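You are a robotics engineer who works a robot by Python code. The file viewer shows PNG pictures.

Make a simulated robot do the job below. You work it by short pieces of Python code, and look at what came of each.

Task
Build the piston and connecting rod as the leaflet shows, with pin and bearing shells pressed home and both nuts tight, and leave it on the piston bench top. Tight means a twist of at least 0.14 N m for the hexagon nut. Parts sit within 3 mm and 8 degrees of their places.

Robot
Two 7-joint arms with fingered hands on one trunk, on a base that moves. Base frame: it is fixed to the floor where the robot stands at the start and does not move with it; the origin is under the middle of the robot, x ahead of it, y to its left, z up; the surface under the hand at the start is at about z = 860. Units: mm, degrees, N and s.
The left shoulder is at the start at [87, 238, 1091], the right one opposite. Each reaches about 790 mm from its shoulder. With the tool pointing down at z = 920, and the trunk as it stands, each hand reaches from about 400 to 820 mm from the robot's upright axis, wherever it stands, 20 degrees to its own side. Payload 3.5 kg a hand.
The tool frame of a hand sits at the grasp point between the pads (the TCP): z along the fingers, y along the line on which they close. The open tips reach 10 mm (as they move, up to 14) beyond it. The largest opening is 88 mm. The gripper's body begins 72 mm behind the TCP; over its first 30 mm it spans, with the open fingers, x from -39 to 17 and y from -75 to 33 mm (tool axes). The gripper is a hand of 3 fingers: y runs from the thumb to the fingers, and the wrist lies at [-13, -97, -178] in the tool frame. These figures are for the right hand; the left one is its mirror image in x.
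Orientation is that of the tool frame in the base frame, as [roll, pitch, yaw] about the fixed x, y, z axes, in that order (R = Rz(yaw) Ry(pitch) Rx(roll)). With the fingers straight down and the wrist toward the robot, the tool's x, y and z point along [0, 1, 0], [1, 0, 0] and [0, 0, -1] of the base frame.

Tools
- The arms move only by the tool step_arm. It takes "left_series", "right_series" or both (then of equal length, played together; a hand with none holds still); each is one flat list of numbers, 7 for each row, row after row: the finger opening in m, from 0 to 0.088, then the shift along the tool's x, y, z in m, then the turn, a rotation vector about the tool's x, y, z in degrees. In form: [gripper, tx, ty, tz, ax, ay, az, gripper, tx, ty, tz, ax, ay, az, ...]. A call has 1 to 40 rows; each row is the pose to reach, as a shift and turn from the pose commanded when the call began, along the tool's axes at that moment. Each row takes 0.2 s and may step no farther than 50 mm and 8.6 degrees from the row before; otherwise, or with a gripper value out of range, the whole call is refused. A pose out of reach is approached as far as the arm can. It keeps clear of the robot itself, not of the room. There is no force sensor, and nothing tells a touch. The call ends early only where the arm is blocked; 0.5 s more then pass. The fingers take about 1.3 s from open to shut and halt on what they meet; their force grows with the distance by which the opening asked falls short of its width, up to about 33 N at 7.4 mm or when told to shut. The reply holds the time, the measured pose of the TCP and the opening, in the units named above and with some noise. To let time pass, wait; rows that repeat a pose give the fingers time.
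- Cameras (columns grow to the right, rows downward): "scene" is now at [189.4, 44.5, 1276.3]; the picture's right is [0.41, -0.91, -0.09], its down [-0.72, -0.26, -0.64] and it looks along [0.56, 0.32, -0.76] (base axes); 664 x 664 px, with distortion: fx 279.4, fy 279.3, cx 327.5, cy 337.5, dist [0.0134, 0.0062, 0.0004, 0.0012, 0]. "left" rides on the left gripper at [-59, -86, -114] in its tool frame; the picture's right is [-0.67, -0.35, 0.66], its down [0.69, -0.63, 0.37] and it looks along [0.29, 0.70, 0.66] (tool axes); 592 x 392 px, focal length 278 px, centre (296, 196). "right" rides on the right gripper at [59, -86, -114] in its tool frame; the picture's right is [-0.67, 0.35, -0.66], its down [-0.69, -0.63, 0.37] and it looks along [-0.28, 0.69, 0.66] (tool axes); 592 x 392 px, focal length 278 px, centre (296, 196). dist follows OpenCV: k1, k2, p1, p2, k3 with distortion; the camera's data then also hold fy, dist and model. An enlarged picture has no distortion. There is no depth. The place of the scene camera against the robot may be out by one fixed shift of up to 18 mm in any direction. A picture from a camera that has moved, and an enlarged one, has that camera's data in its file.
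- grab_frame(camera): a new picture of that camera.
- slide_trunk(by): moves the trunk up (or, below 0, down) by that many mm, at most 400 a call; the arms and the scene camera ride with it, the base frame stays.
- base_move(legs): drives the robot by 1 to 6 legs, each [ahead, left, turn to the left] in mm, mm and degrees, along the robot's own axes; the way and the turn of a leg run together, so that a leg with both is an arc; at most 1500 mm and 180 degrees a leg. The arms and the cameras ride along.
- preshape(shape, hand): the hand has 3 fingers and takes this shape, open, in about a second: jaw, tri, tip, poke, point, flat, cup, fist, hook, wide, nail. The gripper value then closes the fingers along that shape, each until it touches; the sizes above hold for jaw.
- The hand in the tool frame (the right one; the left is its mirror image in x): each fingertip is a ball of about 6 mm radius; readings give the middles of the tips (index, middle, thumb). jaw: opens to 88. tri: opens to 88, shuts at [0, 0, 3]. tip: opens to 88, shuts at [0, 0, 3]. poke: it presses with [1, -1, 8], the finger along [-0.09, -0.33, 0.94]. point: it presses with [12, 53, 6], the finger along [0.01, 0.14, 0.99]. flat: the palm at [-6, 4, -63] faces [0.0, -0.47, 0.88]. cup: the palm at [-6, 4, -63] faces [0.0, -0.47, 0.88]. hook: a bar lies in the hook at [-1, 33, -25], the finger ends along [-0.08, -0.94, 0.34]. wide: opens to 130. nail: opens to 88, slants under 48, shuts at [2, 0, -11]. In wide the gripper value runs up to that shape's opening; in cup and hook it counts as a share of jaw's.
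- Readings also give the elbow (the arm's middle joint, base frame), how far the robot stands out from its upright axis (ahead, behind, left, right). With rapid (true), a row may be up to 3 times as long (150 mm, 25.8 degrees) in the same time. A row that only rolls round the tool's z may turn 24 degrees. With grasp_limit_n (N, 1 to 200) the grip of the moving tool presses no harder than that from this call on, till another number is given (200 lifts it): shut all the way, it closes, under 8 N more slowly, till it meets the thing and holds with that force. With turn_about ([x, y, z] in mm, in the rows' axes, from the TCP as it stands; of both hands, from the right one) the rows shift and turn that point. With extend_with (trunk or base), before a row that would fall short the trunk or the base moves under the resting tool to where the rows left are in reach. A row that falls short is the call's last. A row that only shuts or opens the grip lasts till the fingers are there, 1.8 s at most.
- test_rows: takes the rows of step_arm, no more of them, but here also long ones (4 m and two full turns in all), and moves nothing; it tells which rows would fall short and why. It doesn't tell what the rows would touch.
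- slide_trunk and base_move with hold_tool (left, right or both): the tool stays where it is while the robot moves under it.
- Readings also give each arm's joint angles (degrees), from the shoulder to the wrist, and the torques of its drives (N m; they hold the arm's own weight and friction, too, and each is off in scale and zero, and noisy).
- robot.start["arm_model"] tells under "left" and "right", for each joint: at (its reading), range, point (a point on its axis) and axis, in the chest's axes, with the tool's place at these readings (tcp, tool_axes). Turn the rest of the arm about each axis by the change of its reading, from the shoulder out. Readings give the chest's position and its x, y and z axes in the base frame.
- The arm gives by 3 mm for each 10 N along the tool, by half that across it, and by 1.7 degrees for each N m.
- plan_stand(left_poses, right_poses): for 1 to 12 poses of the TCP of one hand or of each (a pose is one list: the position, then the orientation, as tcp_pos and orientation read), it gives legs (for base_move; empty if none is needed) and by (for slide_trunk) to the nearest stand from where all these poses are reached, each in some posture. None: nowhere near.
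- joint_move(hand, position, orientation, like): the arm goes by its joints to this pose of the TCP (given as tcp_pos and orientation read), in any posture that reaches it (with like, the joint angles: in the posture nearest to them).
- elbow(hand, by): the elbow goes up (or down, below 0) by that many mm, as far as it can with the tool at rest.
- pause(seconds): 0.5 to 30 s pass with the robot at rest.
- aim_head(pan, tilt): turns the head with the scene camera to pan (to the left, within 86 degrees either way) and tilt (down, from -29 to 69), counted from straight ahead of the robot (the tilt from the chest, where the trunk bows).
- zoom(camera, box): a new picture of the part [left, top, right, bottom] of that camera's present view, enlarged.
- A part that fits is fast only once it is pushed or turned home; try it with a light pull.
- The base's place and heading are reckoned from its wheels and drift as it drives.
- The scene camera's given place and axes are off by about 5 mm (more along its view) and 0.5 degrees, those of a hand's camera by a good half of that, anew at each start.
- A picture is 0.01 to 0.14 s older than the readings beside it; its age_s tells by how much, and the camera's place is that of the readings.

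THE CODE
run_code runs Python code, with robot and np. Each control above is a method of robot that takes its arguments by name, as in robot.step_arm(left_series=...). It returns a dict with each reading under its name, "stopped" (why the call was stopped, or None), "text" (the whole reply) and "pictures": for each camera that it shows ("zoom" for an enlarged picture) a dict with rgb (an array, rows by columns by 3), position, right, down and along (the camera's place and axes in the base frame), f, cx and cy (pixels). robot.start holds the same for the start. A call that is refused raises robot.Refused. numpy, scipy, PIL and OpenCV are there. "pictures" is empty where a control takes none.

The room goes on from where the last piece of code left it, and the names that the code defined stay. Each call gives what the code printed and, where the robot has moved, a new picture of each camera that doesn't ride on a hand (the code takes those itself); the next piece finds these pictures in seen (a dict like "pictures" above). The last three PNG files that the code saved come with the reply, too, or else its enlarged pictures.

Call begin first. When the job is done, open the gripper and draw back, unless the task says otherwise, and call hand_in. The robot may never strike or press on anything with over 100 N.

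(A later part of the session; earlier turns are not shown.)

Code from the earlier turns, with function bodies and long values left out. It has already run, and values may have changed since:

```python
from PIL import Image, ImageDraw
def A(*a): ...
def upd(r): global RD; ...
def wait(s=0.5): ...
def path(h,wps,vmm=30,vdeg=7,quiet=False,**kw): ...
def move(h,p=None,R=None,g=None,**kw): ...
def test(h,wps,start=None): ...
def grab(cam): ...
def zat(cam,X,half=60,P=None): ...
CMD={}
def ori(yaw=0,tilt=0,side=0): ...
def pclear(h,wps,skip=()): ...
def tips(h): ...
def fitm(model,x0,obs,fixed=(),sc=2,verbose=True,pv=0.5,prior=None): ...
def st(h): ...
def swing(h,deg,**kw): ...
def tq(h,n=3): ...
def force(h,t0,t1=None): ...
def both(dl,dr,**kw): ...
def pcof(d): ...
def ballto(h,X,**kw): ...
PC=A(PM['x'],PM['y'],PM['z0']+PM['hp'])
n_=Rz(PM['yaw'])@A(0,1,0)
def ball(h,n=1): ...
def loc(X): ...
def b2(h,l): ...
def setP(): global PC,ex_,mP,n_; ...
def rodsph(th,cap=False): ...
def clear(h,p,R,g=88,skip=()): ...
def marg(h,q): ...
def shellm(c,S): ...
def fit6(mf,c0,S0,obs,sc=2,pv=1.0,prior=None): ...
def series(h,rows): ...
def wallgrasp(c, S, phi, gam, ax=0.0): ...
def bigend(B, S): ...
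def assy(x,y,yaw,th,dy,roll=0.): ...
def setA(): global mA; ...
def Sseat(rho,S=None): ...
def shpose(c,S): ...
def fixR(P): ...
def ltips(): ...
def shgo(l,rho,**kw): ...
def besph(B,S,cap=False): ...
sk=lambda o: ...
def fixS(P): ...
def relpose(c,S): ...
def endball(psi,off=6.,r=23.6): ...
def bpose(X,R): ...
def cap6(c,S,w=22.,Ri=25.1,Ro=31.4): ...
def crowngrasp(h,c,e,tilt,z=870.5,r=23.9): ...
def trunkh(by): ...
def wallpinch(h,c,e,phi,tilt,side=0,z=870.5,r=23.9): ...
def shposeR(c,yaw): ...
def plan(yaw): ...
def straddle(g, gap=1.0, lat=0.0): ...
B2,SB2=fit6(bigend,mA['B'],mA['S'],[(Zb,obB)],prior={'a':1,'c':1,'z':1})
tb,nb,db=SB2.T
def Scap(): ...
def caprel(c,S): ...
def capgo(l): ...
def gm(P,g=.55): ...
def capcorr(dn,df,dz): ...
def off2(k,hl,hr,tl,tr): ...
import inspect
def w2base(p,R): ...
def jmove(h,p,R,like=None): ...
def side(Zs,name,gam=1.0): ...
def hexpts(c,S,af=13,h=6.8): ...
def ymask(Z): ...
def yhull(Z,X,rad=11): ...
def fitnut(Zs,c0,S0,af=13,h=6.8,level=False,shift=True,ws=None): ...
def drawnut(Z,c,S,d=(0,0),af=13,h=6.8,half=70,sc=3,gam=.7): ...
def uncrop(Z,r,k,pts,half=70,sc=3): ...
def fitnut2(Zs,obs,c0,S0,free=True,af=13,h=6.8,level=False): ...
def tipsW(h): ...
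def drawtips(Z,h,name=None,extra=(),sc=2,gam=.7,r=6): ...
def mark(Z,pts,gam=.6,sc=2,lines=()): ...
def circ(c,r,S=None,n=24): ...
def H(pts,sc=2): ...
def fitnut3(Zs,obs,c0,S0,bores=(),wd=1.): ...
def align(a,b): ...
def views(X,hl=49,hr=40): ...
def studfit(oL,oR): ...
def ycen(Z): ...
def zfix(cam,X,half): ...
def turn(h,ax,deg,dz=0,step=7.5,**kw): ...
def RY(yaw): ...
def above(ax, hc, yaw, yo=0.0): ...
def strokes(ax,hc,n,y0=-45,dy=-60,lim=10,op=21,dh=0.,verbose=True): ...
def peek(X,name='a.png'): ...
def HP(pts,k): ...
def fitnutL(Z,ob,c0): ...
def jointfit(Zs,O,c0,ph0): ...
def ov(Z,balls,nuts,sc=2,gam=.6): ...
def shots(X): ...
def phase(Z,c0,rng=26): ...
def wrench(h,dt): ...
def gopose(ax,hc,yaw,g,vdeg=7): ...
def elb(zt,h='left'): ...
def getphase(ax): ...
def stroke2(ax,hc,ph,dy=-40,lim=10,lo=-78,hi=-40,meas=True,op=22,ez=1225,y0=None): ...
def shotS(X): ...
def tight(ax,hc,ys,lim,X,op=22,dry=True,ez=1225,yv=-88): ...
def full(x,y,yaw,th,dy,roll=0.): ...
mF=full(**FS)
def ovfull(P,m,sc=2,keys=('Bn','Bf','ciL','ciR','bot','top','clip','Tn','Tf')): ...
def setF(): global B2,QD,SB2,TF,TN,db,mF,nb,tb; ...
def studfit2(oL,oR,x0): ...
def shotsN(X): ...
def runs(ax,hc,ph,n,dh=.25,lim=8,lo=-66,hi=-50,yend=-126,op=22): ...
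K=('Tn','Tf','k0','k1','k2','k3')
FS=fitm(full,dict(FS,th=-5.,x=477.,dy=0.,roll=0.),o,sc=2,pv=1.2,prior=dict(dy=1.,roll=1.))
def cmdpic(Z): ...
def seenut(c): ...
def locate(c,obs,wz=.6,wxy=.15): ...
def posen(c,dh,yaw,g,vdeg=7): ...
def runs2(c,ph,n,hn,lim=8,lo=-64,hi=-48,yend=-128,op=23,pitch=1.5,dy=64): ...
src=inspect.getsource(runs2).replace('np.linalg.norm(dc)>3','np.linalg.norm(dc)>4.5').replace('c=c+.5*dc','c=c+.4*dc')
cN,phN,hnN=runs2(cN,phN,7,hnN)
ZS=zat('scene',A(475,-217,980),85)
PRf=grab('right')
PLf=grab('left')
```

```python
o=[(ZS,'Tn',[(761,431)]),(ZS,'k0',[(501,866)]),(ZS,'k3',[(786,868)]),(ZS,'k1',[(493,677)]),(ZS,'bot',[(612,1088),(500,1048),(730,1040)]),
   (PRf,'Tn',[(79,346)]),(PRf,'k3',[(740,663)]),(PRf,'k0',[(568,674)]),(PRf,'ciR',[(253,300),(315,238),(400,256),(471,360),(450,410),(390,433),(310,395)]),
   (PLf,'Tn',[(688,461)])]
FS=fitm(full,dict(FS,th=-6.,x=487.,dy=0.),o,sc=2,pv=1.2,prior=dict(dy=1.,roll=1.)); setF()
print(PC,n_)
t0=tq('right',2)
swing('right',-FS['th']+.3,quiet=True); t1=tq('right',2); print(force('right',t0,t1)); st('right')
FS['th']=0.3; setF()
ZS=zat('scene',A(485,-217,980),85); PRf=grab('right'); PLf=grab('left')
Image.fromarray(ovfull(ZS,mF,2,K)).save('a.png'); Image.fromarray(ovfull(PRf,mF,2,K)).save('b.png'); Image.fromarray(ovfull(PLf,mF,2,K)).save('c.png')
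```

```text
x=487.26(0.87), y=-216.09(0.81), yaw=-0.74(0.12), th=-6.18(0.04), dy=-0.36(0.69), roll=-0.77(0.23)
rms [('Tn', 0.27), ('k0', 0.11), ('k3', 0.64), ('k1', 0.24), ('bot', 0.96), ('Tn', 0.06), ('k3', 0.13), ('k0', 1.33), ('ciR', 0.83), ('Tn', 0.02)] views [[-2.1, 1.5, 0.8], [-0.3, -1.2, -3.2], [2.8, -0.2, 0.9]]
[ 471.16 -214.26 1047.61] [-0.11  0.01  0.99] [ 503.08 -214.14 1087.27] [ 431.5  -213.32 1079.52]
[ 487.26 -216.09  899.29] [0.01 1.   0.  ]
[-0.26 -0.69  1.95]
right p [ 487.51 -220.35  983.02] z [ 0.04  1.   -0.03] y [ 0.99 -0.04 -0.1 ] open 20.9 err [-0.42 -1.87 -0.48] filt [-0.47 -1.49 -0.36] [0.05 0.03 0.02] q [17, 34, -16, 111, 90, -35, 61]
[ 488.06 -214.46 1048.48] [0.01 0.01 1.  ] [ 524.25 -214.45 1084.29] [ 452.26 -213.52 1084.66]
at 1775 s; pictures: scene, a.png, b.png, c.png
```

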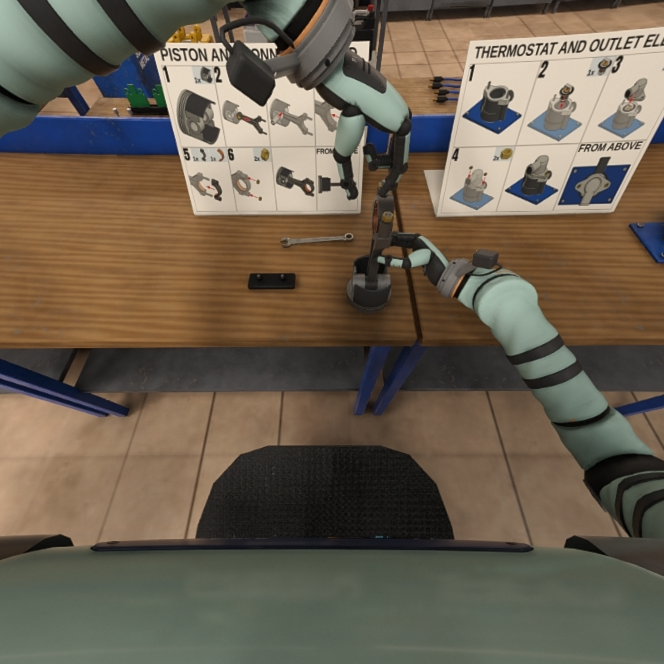

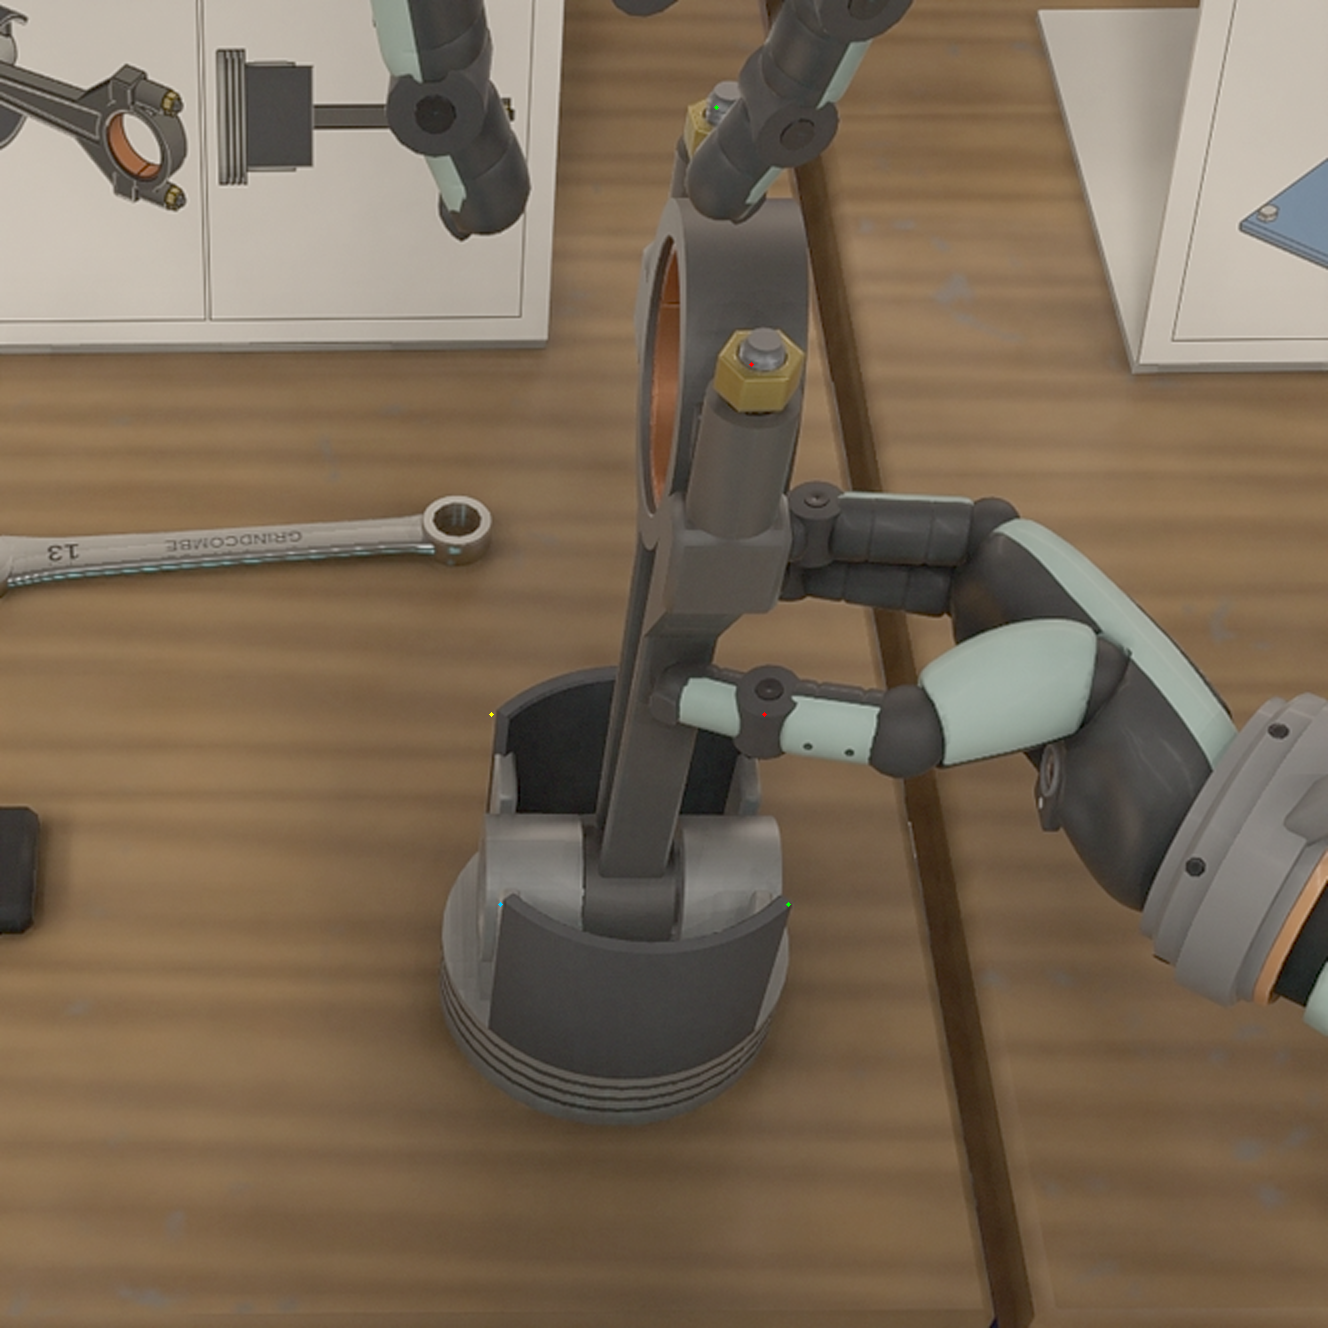

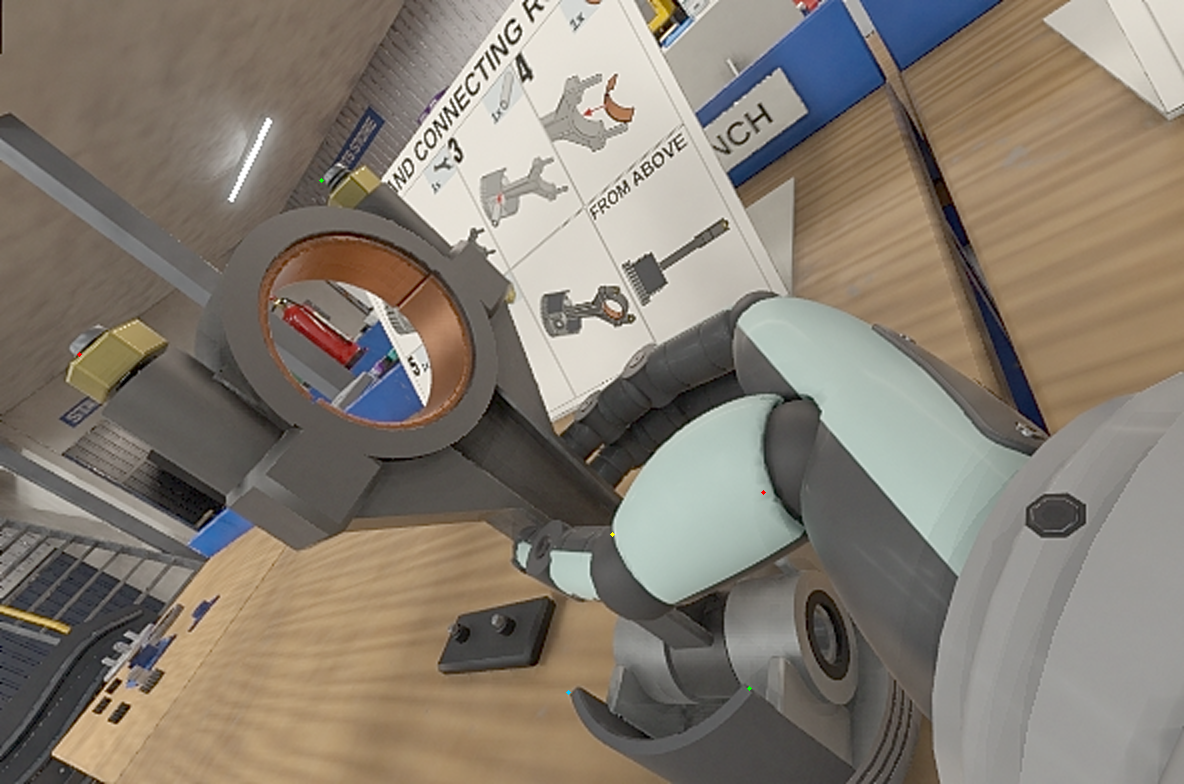

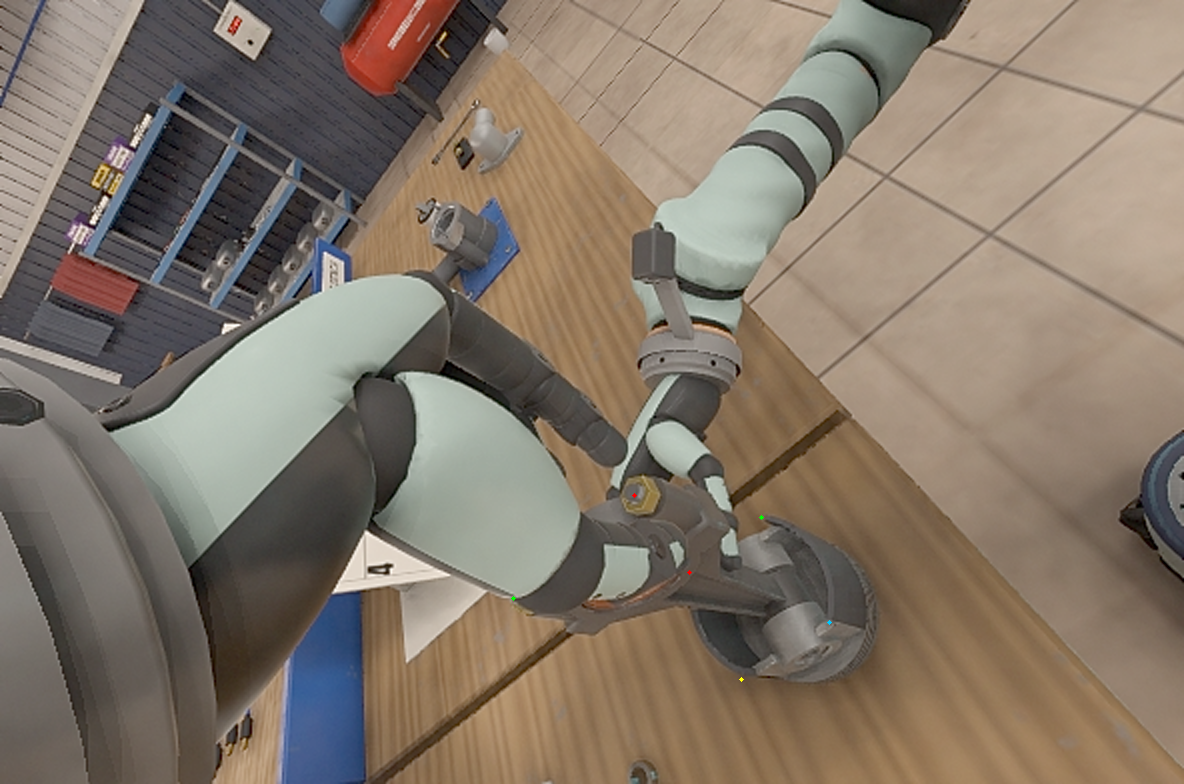

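```python
FS['th']=.8; FS['yaw']=-.7; setF()
hnN=27.5; cN=B2-36*tb+hnN*db+A(-1,-.5,0); print(cN)
posen(cN,25,-88,24); posen(cN,4,-120,24); wait(.5); o1=seenut(cN); posen(cN,4,-60,24); wait(.5); o2=seenut(cN)
print(o1[2:],o2[2:]); c2,e=locate(cN,[o1,o2],wz=.6); print(c2,e,SB2.T@(c2-B2)); phN=o2[2]
c2,e=locate(cN,[o1,o2],wz=5); print(c2,e); cN=c2+A(1,0,0)
posen(cN,1,-62,23); wait(.5); st('left'); i1=shotsN(cN)
move('left',None,None,g=0,quiet=True,grasp_limit_n=4); wait(.5); print(tips('left').tolist()); i2=shotsN(cN)
move('left',None,None,g=23,quiet=True)
Image.fromarray(np.concatenate([i1,i2],0)).save('a.png')
```

```text
[ 489.37 -214.48 1048.47] [0.01 0.01 1.  ] [ 525.87 -214.45 1083.96] [ 453.88 -213.56 1084.96]
[ 452.76 -214.17 1076.46]
(np.float64(1.5), 8.81) (np.float64(2.0), 7.91)
[ 453.91 -217.78 1076.32] 0.2722765621762991 [-35.8   -4.11  27.31]
[ 453.86 -217.71 1076.46] 0.28848172404920813
left p [ 455.29 -217.4  1081.08] z [-0.02 -0.01 -1.  ] y [ 0.47 -0.88  0.  ] open 23.8 err [ 0.43 -0.22  0.34] filt [0.37 0.25 0.62] [0.06 0.07 0.1 ] q [99, 36, -68, 98, 104, -71, 46]
[[-0.7, 7.5, 4.0], [7.1, -3.0, -45.4], [-0.2, -12.8, 3.3]]
at 1788 s; pictures: scene, a.png
```

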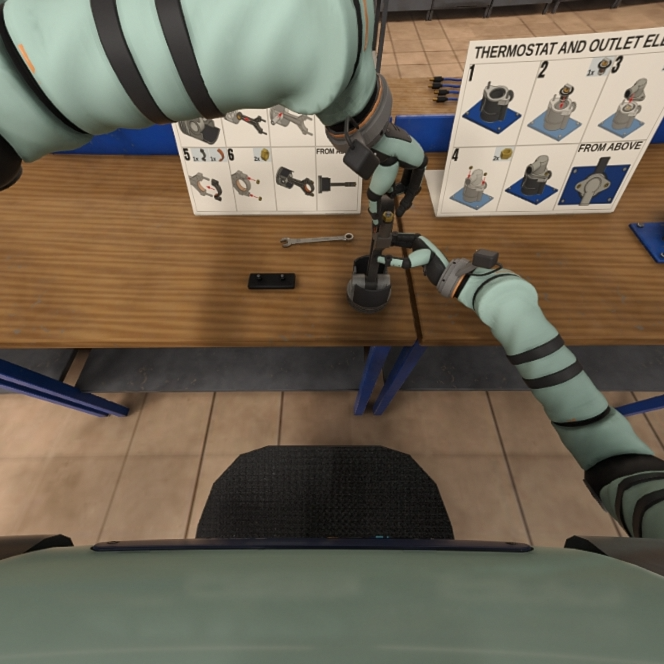

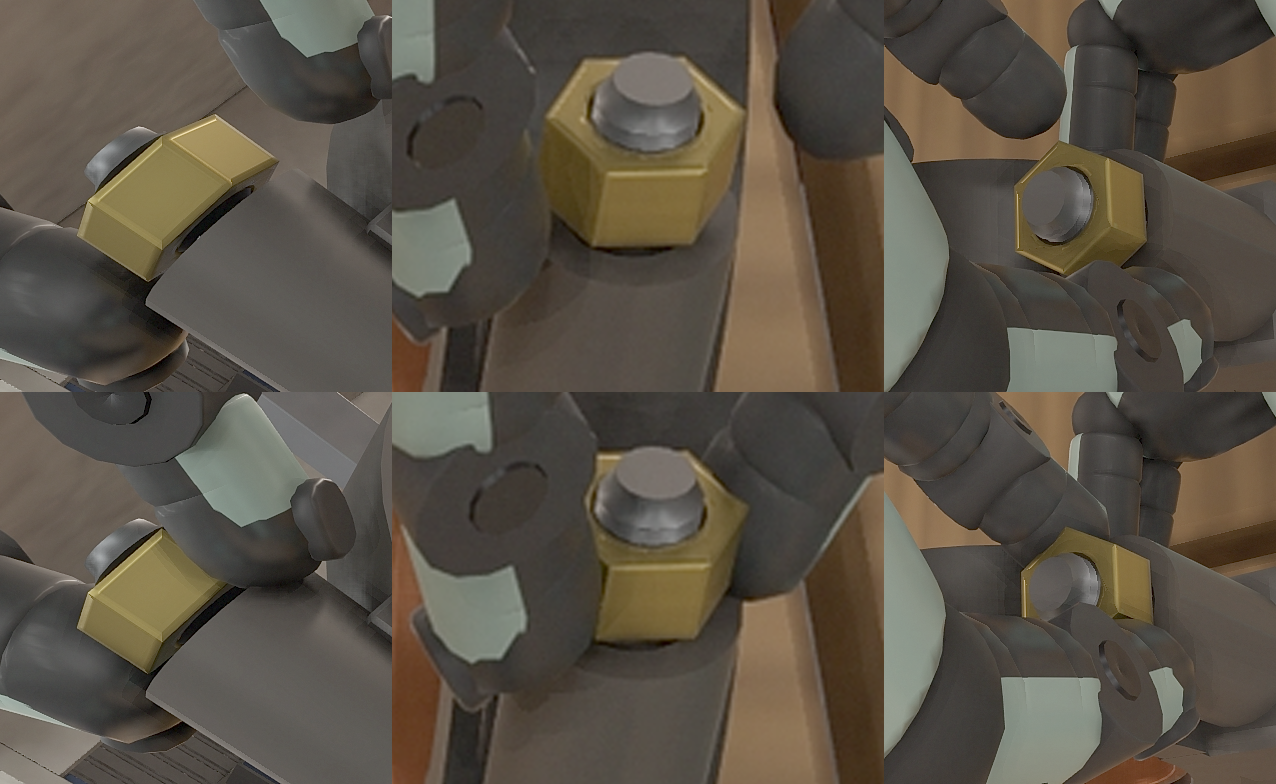

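```python
cN=cN+A(-.9,1.8,0)
exec(src.replace('c=c+.4*dc','c=c+.25*dc'))
cN,phN,hnN=runs2(cN,phN,7,hnN); print(cN); Image.fromarray(shotsN(cN)).save('a.png'); st('right')
```

```text
0 y0 -59 turned 58.5 ph 3.5 3.0 8.97 8.62 dc [0.04 0.28 0.07] 1.2 hn 27.26 [[-0.7, 10.1, 3.5], [0.5, -12.2, 2.4]] [[-0.7, 10.1, 3.5], [-0.2, -10.8, 2.0]]
1 y0 -57 turned 56.0 ph 7.5 8.0 8.5 8.46 dc [-0.72 -0.16  0.09] 0.9 hn 27.02 [[-0.9, 9.2, 3.4], [-0.1, -12.6, 2.3]] [[-2.2, 9.7, 3.9], [-0.6, -12.5, 2.7]]
2 y0 -53 turned 56.5 ph 11.0 11.5 8.42 8.21 dc [1.04 0.15 0.02] 0.8 hn 26.79 [[-1.0, 9.1, 2.9], [-0.3, -12.6, 2.6]] [[-1.0, 9.1, 2.9], [-1.6, -12.8, 1.5]]
3 y0 -50 turned 52.5 ph 18.5 16.5 8.64 7.4 dc [0.59 0.61 0.11] 1.6 hn 26.57 [[1.0, 12.2, 2.9], [-0.4, -15.1, 1.5]] [[-1.6, 8.6, 2.4], [-1.1, -12.9, 1.9]]
4 y0 -48 turned 56.5 ph 22.0 20.5 8.51 7.43 dc [ 0.19 -0.28  0.04] 1.8 hn 26.33 [[-1.2, 13.4, 3.2], [0.4, -13.7, 1.9]] [[-0.5, 9.0, 3.6], [-1.8, -13.4, 1.3]]
5 y0 -48 turned 74.5 ph 7.5 7.0 8.52 8.25 dc [ 1.31 -0.38  0.08] 1.1 hn 26.02 [[-1.4, 13.8, 3.1], [0.3, -14.1, 2.1]] [[-0.6, 10.9, 3.1], [0.4, -11.9, 2.7]]
6 y0 -53 turned 55.5 ph 12.0 11.0 7.77 7.66 dc [ 2.8  -0.62  0.18] 1.9 hn 25.79 [[-1.3, 10.2, 3.1], [0.4, -14.0, 1.6]] [[-1.3, 10.2, 3.1], [-1.2, -11.7, 2.0]]
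[ 455.25 -216.03 1074.75]
right p [ 487.53 -220.59  983.1 ] z [ 0.04  1.   -0.03] y [ 0.99 -0.04 -0.1 ] open 20.1 err [-0.75 -2.02 -0.98] filt [-0.46 -1.73 -0.28] [0.26 0.19 0.01] q [17, 34, -16, 112, 89, -36, 62]
at 1845 s; pictures: scene, a.png
```

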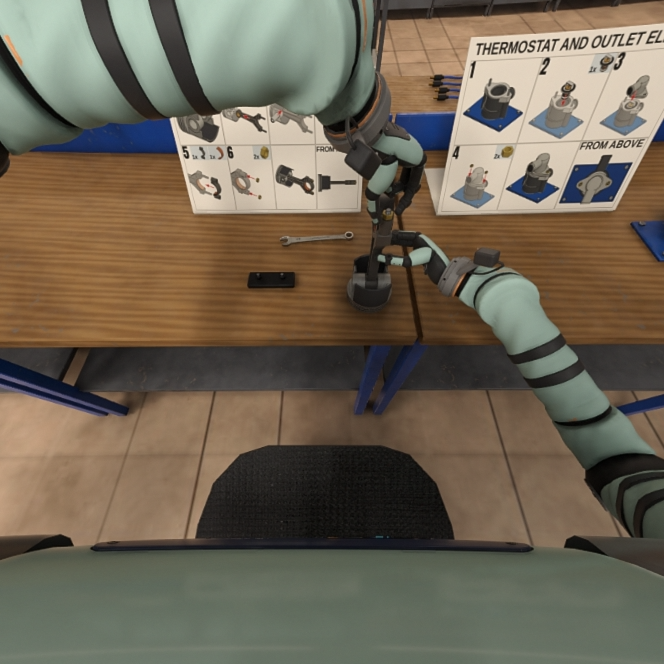

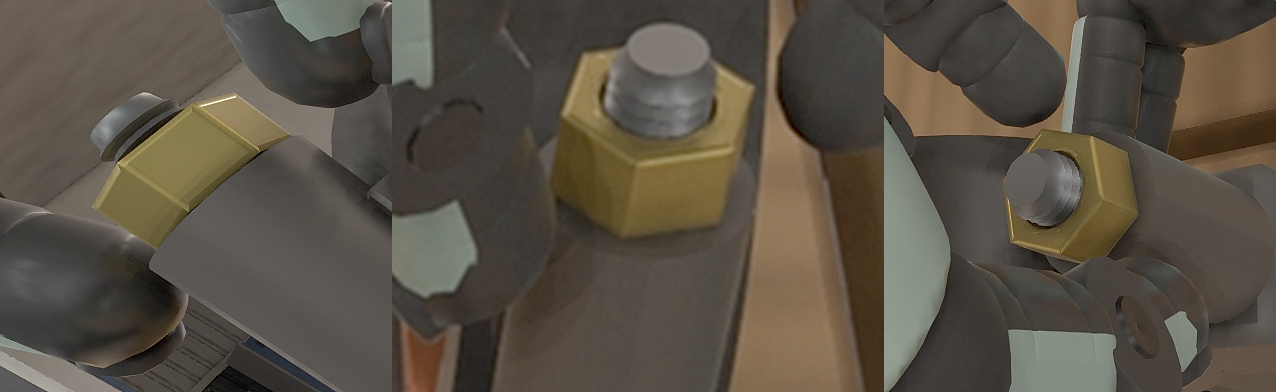

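```python
hnN=26.3; cN[2]=1075.2
def runs3(c,ph,n,lim=9,op=23,dy=40,dh=2.1,lo=-95,hi=-52):
    for i in range(n):
        y0=(ph+FS['yaw']-lo)%60+lo
        if y0>hi: y0=hi if y0-hi<lo+60-y0 else lo
        y1=max(y0-dy,-132)
        posen(c,dh,y0,op)
        move('left',None,None,g=0,quiet=True,grasp_limit_n=lim); T0=tips('left')[[0,2]].tolist()
        r=posen(c,dh,y1,0); T1=tips('left')[[0,2]].tolist(); op1=RD['left_opening']
        if r['stopped']: print('STOP',r['stopped']); break
        move('left',None,None,g=op,quiet=True); posen(c,dh,-120,op); o1=seenut(c); posen(c,dh,-60,op)
        if i%2==1: elb(1225)
        o2=seenut(c); p2=o2[2] if o2[3]>o1[3] else o1[2]
        d=(ph-p2+10)%60-10; ph=p2
        c2,e=locate(c,[o1,o2],wz=5,wxy=.1); dc=c2-c+A(.6,0,0)
        print(i,'y0',round(y0),'turned',round(d,1),'ph',o1[2],o2[2],o1[3],o2[3],'dc',dc,round(e,1),T0,T1)
        c=c+.3*dc*[1,1,0]
        if np.linalg.norm(dc)>4.5 or op1<3.5 or d<15: print('check'); break
    return c,ph
cN,phN=runs3(cN,phN,5); print(cN); Image.fromarray(shotsN(cN)).save('a.png')
```

```text
0 y0 -52 turned 6.5 ph 4.0 5.5 7.21 7.54 dc [-0.12  1.    0.  ] 0.2 [[-0.8, 11.1, 1.7], [-0.5, -12.2, 1.6]] [[-2.0, 8.8, 1.9], [-2.3, -9.7, 1.0]]
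check
[ 455.22 -215.73 1075.2 ]
at 1854 s; pictures: scene, a.png
```

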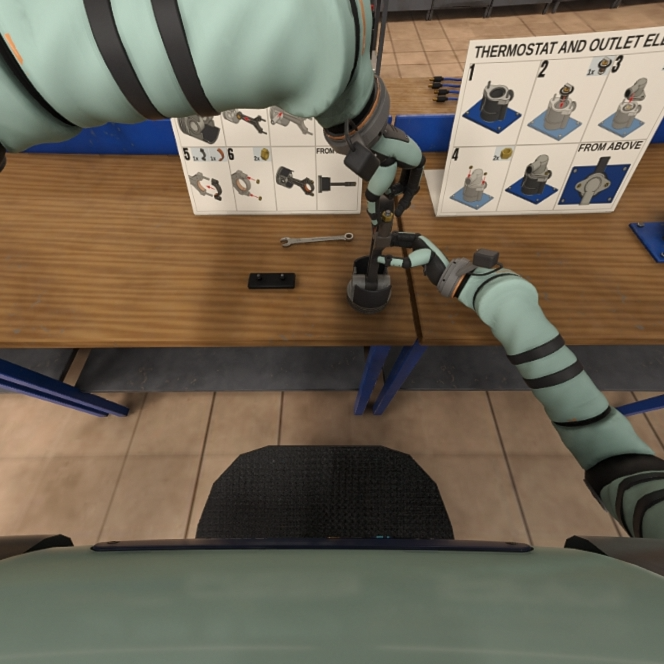

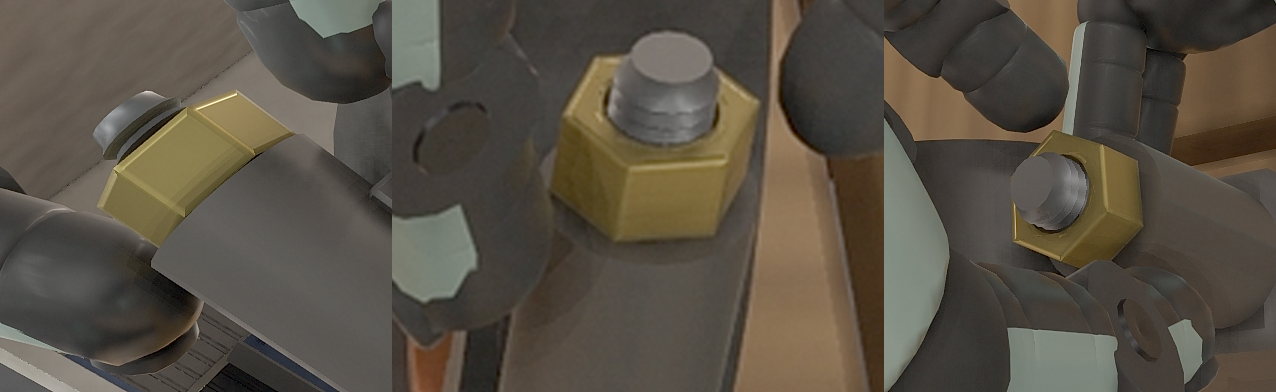

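```python
for k in range(4):
    p0=phN
    cN,phN=runs3(cN,phN,1,lim=20,dy=28,dh=2.7,lo=-105,hi=-50)
    if (p0-phN+10)%60-10<3: break
print(cN); Image.fromarray(shotsN(cN)).save('a.png')
```

```text
0 y0 -55 turned 25.5 ph 42.0 40.0 6.52 6.84 dc [1.41 0.84 0.17] 2.1 [[-1.1, 10.7, 3.5], [-0.2, -9.3, 2.4]] [[-0.8, 9.0, 3.4], [-0.9, -9.3, 1.8]]
0 y0 -81 turned 17.5 ph 22.5 20.0 7.44 6.63 dc [ 1.75 -2.    0.09] 1.1 [[-0.2, 7.2, 2.3], [0.0, -10.2, 2.0]] [[-1.1, 8.4, 2.0], [-1.9, -9.1, 1.7]]
0 y0 -98 turned 13.5 ph 9.0 9.0 7.53 7.47 dc [-2.02  0.08  0.1 ] 1.0 [[-1.1, 7.1, 1.8], [1.8, -11.3, 1.9]] [[-0.9, 7.7, 3.1], [-5.1, -9.1, 1.9]]
check
0 y0 -52 turned 21.5 ph 47.5 46.0 7.07 6.66 dc [ 2.25 -1.51  0.1 ] 1.0 [[-1.3, 10.3, 1.9], [0.8, -8.4, 1.1]] [[-1.3, 10.3, 1.9], [-1.6, -7.5, 0.9]]
[ 456.24 -216.5  1075.2 ]
at 1888 s; pictures: scene, a.png
```

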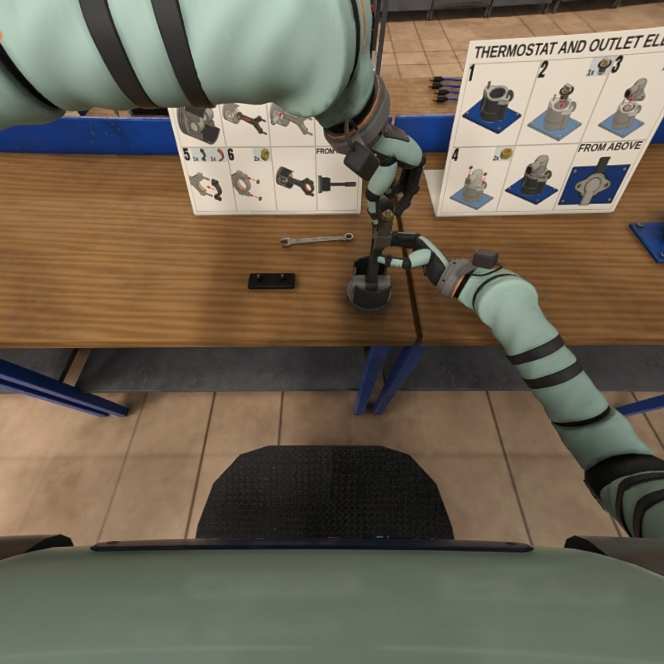

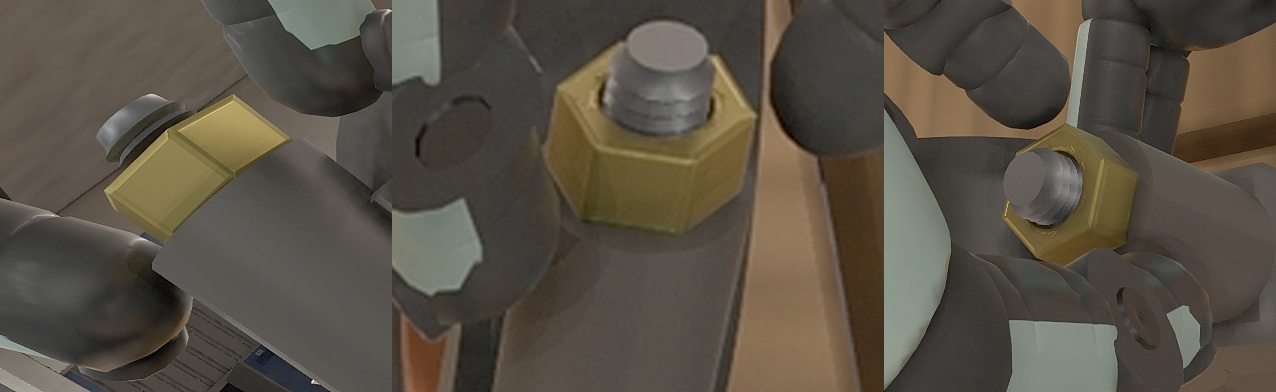

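```python
for k in range(5):
    p0=phN
    cN,phN=runs3(cN,phN,1,lim=20,dy=28,dh=2.6,lo=-105,hi=-50)
    if k%2: elb(1225)
    if (p0-phN+10)%60-10<4: break
print(cN); Image.fromarray(shotsN(cN)).save('a.png')
```

```text
0 y0 -73 turned 13.0 ph 34.5 26.5 6.28 5.81 dc [ 1.95 -1.1   0.12] 1.7 [[-1.7, 7.5, 2.8], [0.3, -11.1, 2.5]] [[-1.6, 7.7, 2.9], [-3.8, -9.6, 2.1]]
check
0 y0 -86 turned 44.5 ph 51.5 50.0 6.74 6.94 dc [0.09 2.04 0.06] 1.3 [[-0.4, 8.0, 3.3], [-0.1, -12.4, 2.1]] [[-1.5, 6.1, 2.7], [4.3, -10.7, 2.0]]
0 y0 -71 turned 7.0 ph 43.0 42.5 6.76 6.13 dc [-0.59  1.75  0.07] 0.7 [[-1.2, 8.3, 3.9], [-0.5, -14.3, 2.1]] [[-0.9, 9.9, 3.9], [-3.3, -14.3, 2.5]]
check
0 y0 -78 turned 0.0 ph 43.0 41.0 7.08 6.2 dc [-0.33  0.14  0.14] 1.4 [[-1.5, 11.0, 4.2], [-1.0, -11.6, 2.9]] [[-1.5, 11.0, 4.2], [-3.0, -11.0, 3.1]]
check
[ 456.57 -215.65 1075.2 ]
at 1921 s; pictures: scene, a.png
```

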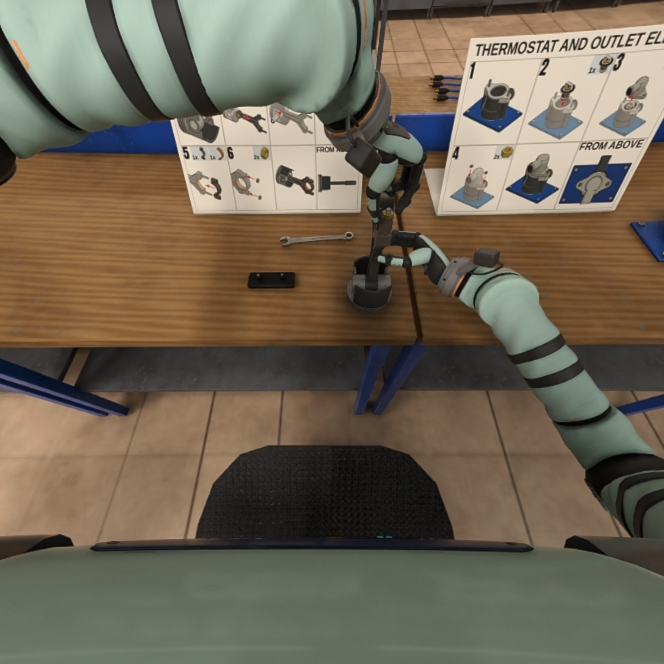

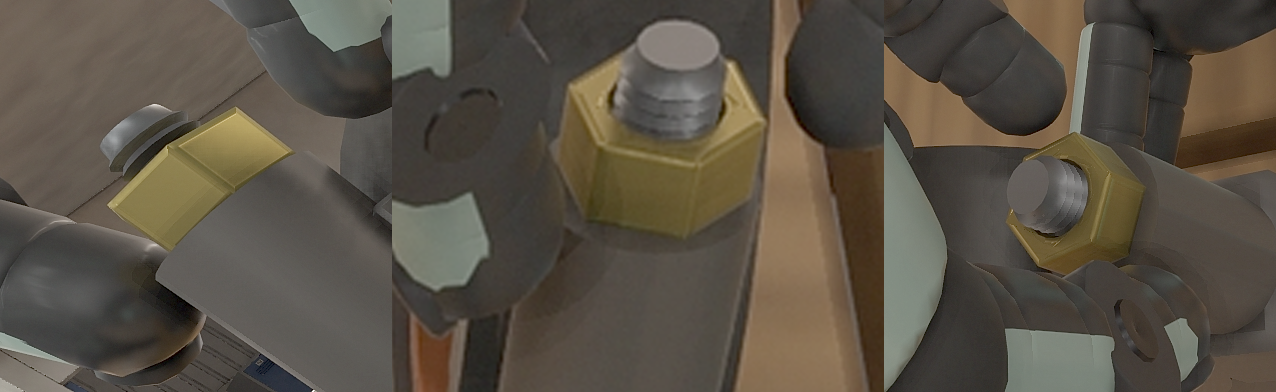

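```python
posen(cN,45,-60,23)
SPc=A(655,-105,863)
w=[(A(520,-100,1120),ori(-40),None),(A(600,-90,1000),ori(-20),None),(A(650,-165,925),ori(-20),None)]
print(test('left',w),pclear('left',w))
path('left',w,vmm=25,quiet=True); wait(.6); st('left')
PL1=grab('left'); Image.fromarray(mark(PL1,[])).save('a.png')
ZS=zat('scene',SPc,55); Image.fromarray(mark(ZS,[],sc=2)[400:950]).save('b.png')
```

```text
every row is in reach
left fingertips at the last pose, as now bent (base frame): [[668.0, 182.0, 921.0], [649.0, 193.0, 964.0], [632.0, 188.0, 923.0]] (-16.2, 'rod')
left p [ 649.49 -165.57  924.77] z [-0.  0. -1.] y [ 0.94 -0.34 -0.  ] open 22.2 err [-0.63 -0.64 -0.1 ] filt [-0.51 -0.57 -0.23] [ 0.   0.  -0.1] q [89, 19, -77, 55, 79, -61, 59]
at 1929 s; pictures: scene, a.png, b.png
```

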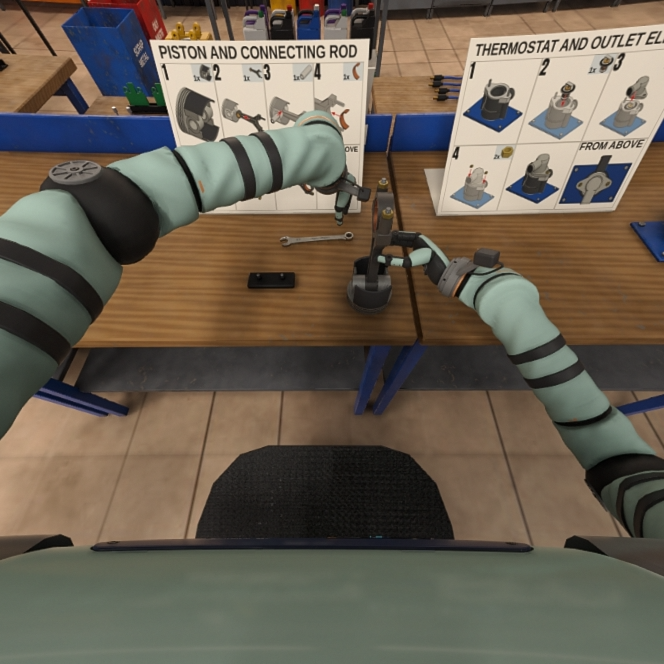

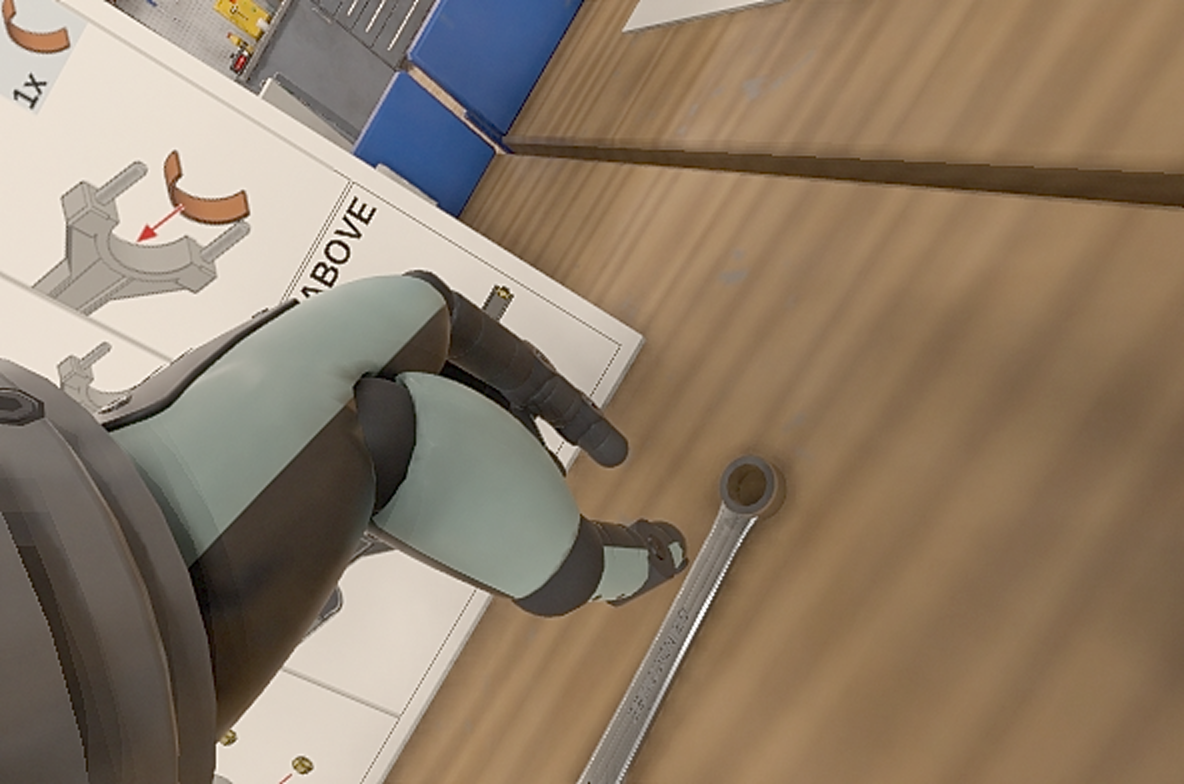

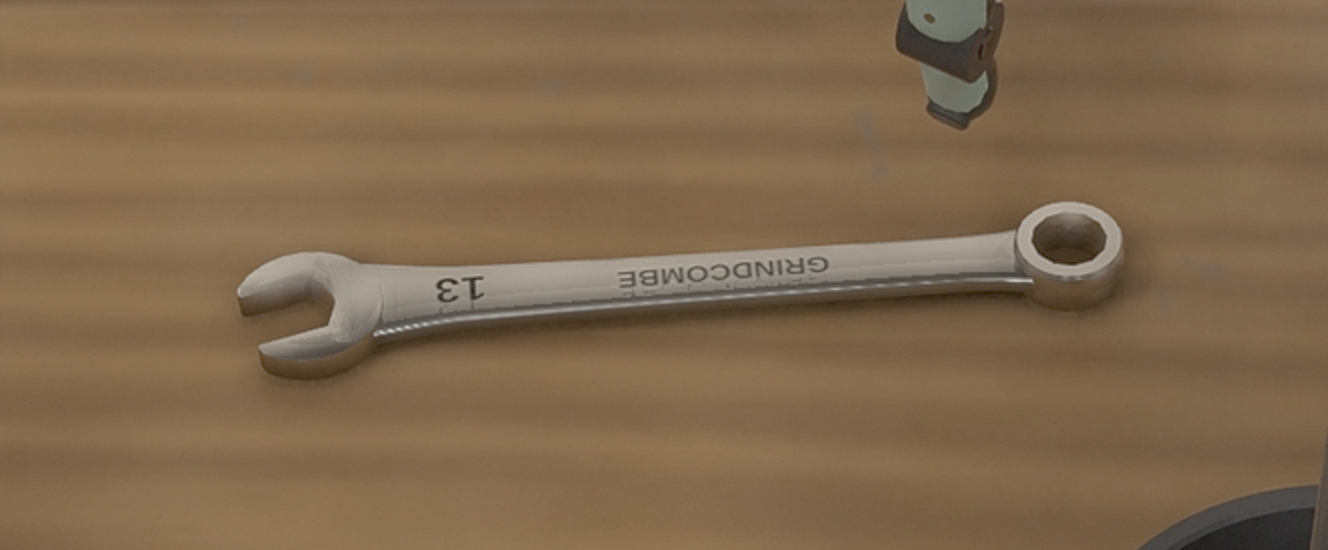

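```python
print(clear('left',*CMD['left'],22))
ZS=zat('scene',A(500,-205,1000),85); PRf=grab('right')
Image.fromarray(ovfull(ZS,mF,2,K)).save('a.png'); Image.fromarray(ovfull(PRf,mF,2,K)).save('b.png')
RC=A(666,-192,866); ZRi=zat('left',RC,30); Image.fromarray(mark(ZRi,[],gam=.8)).save('c.png')
```

```text
(-16.2, 'rod')
at 1929 s; pictures: a.png, b.png, c.png
```

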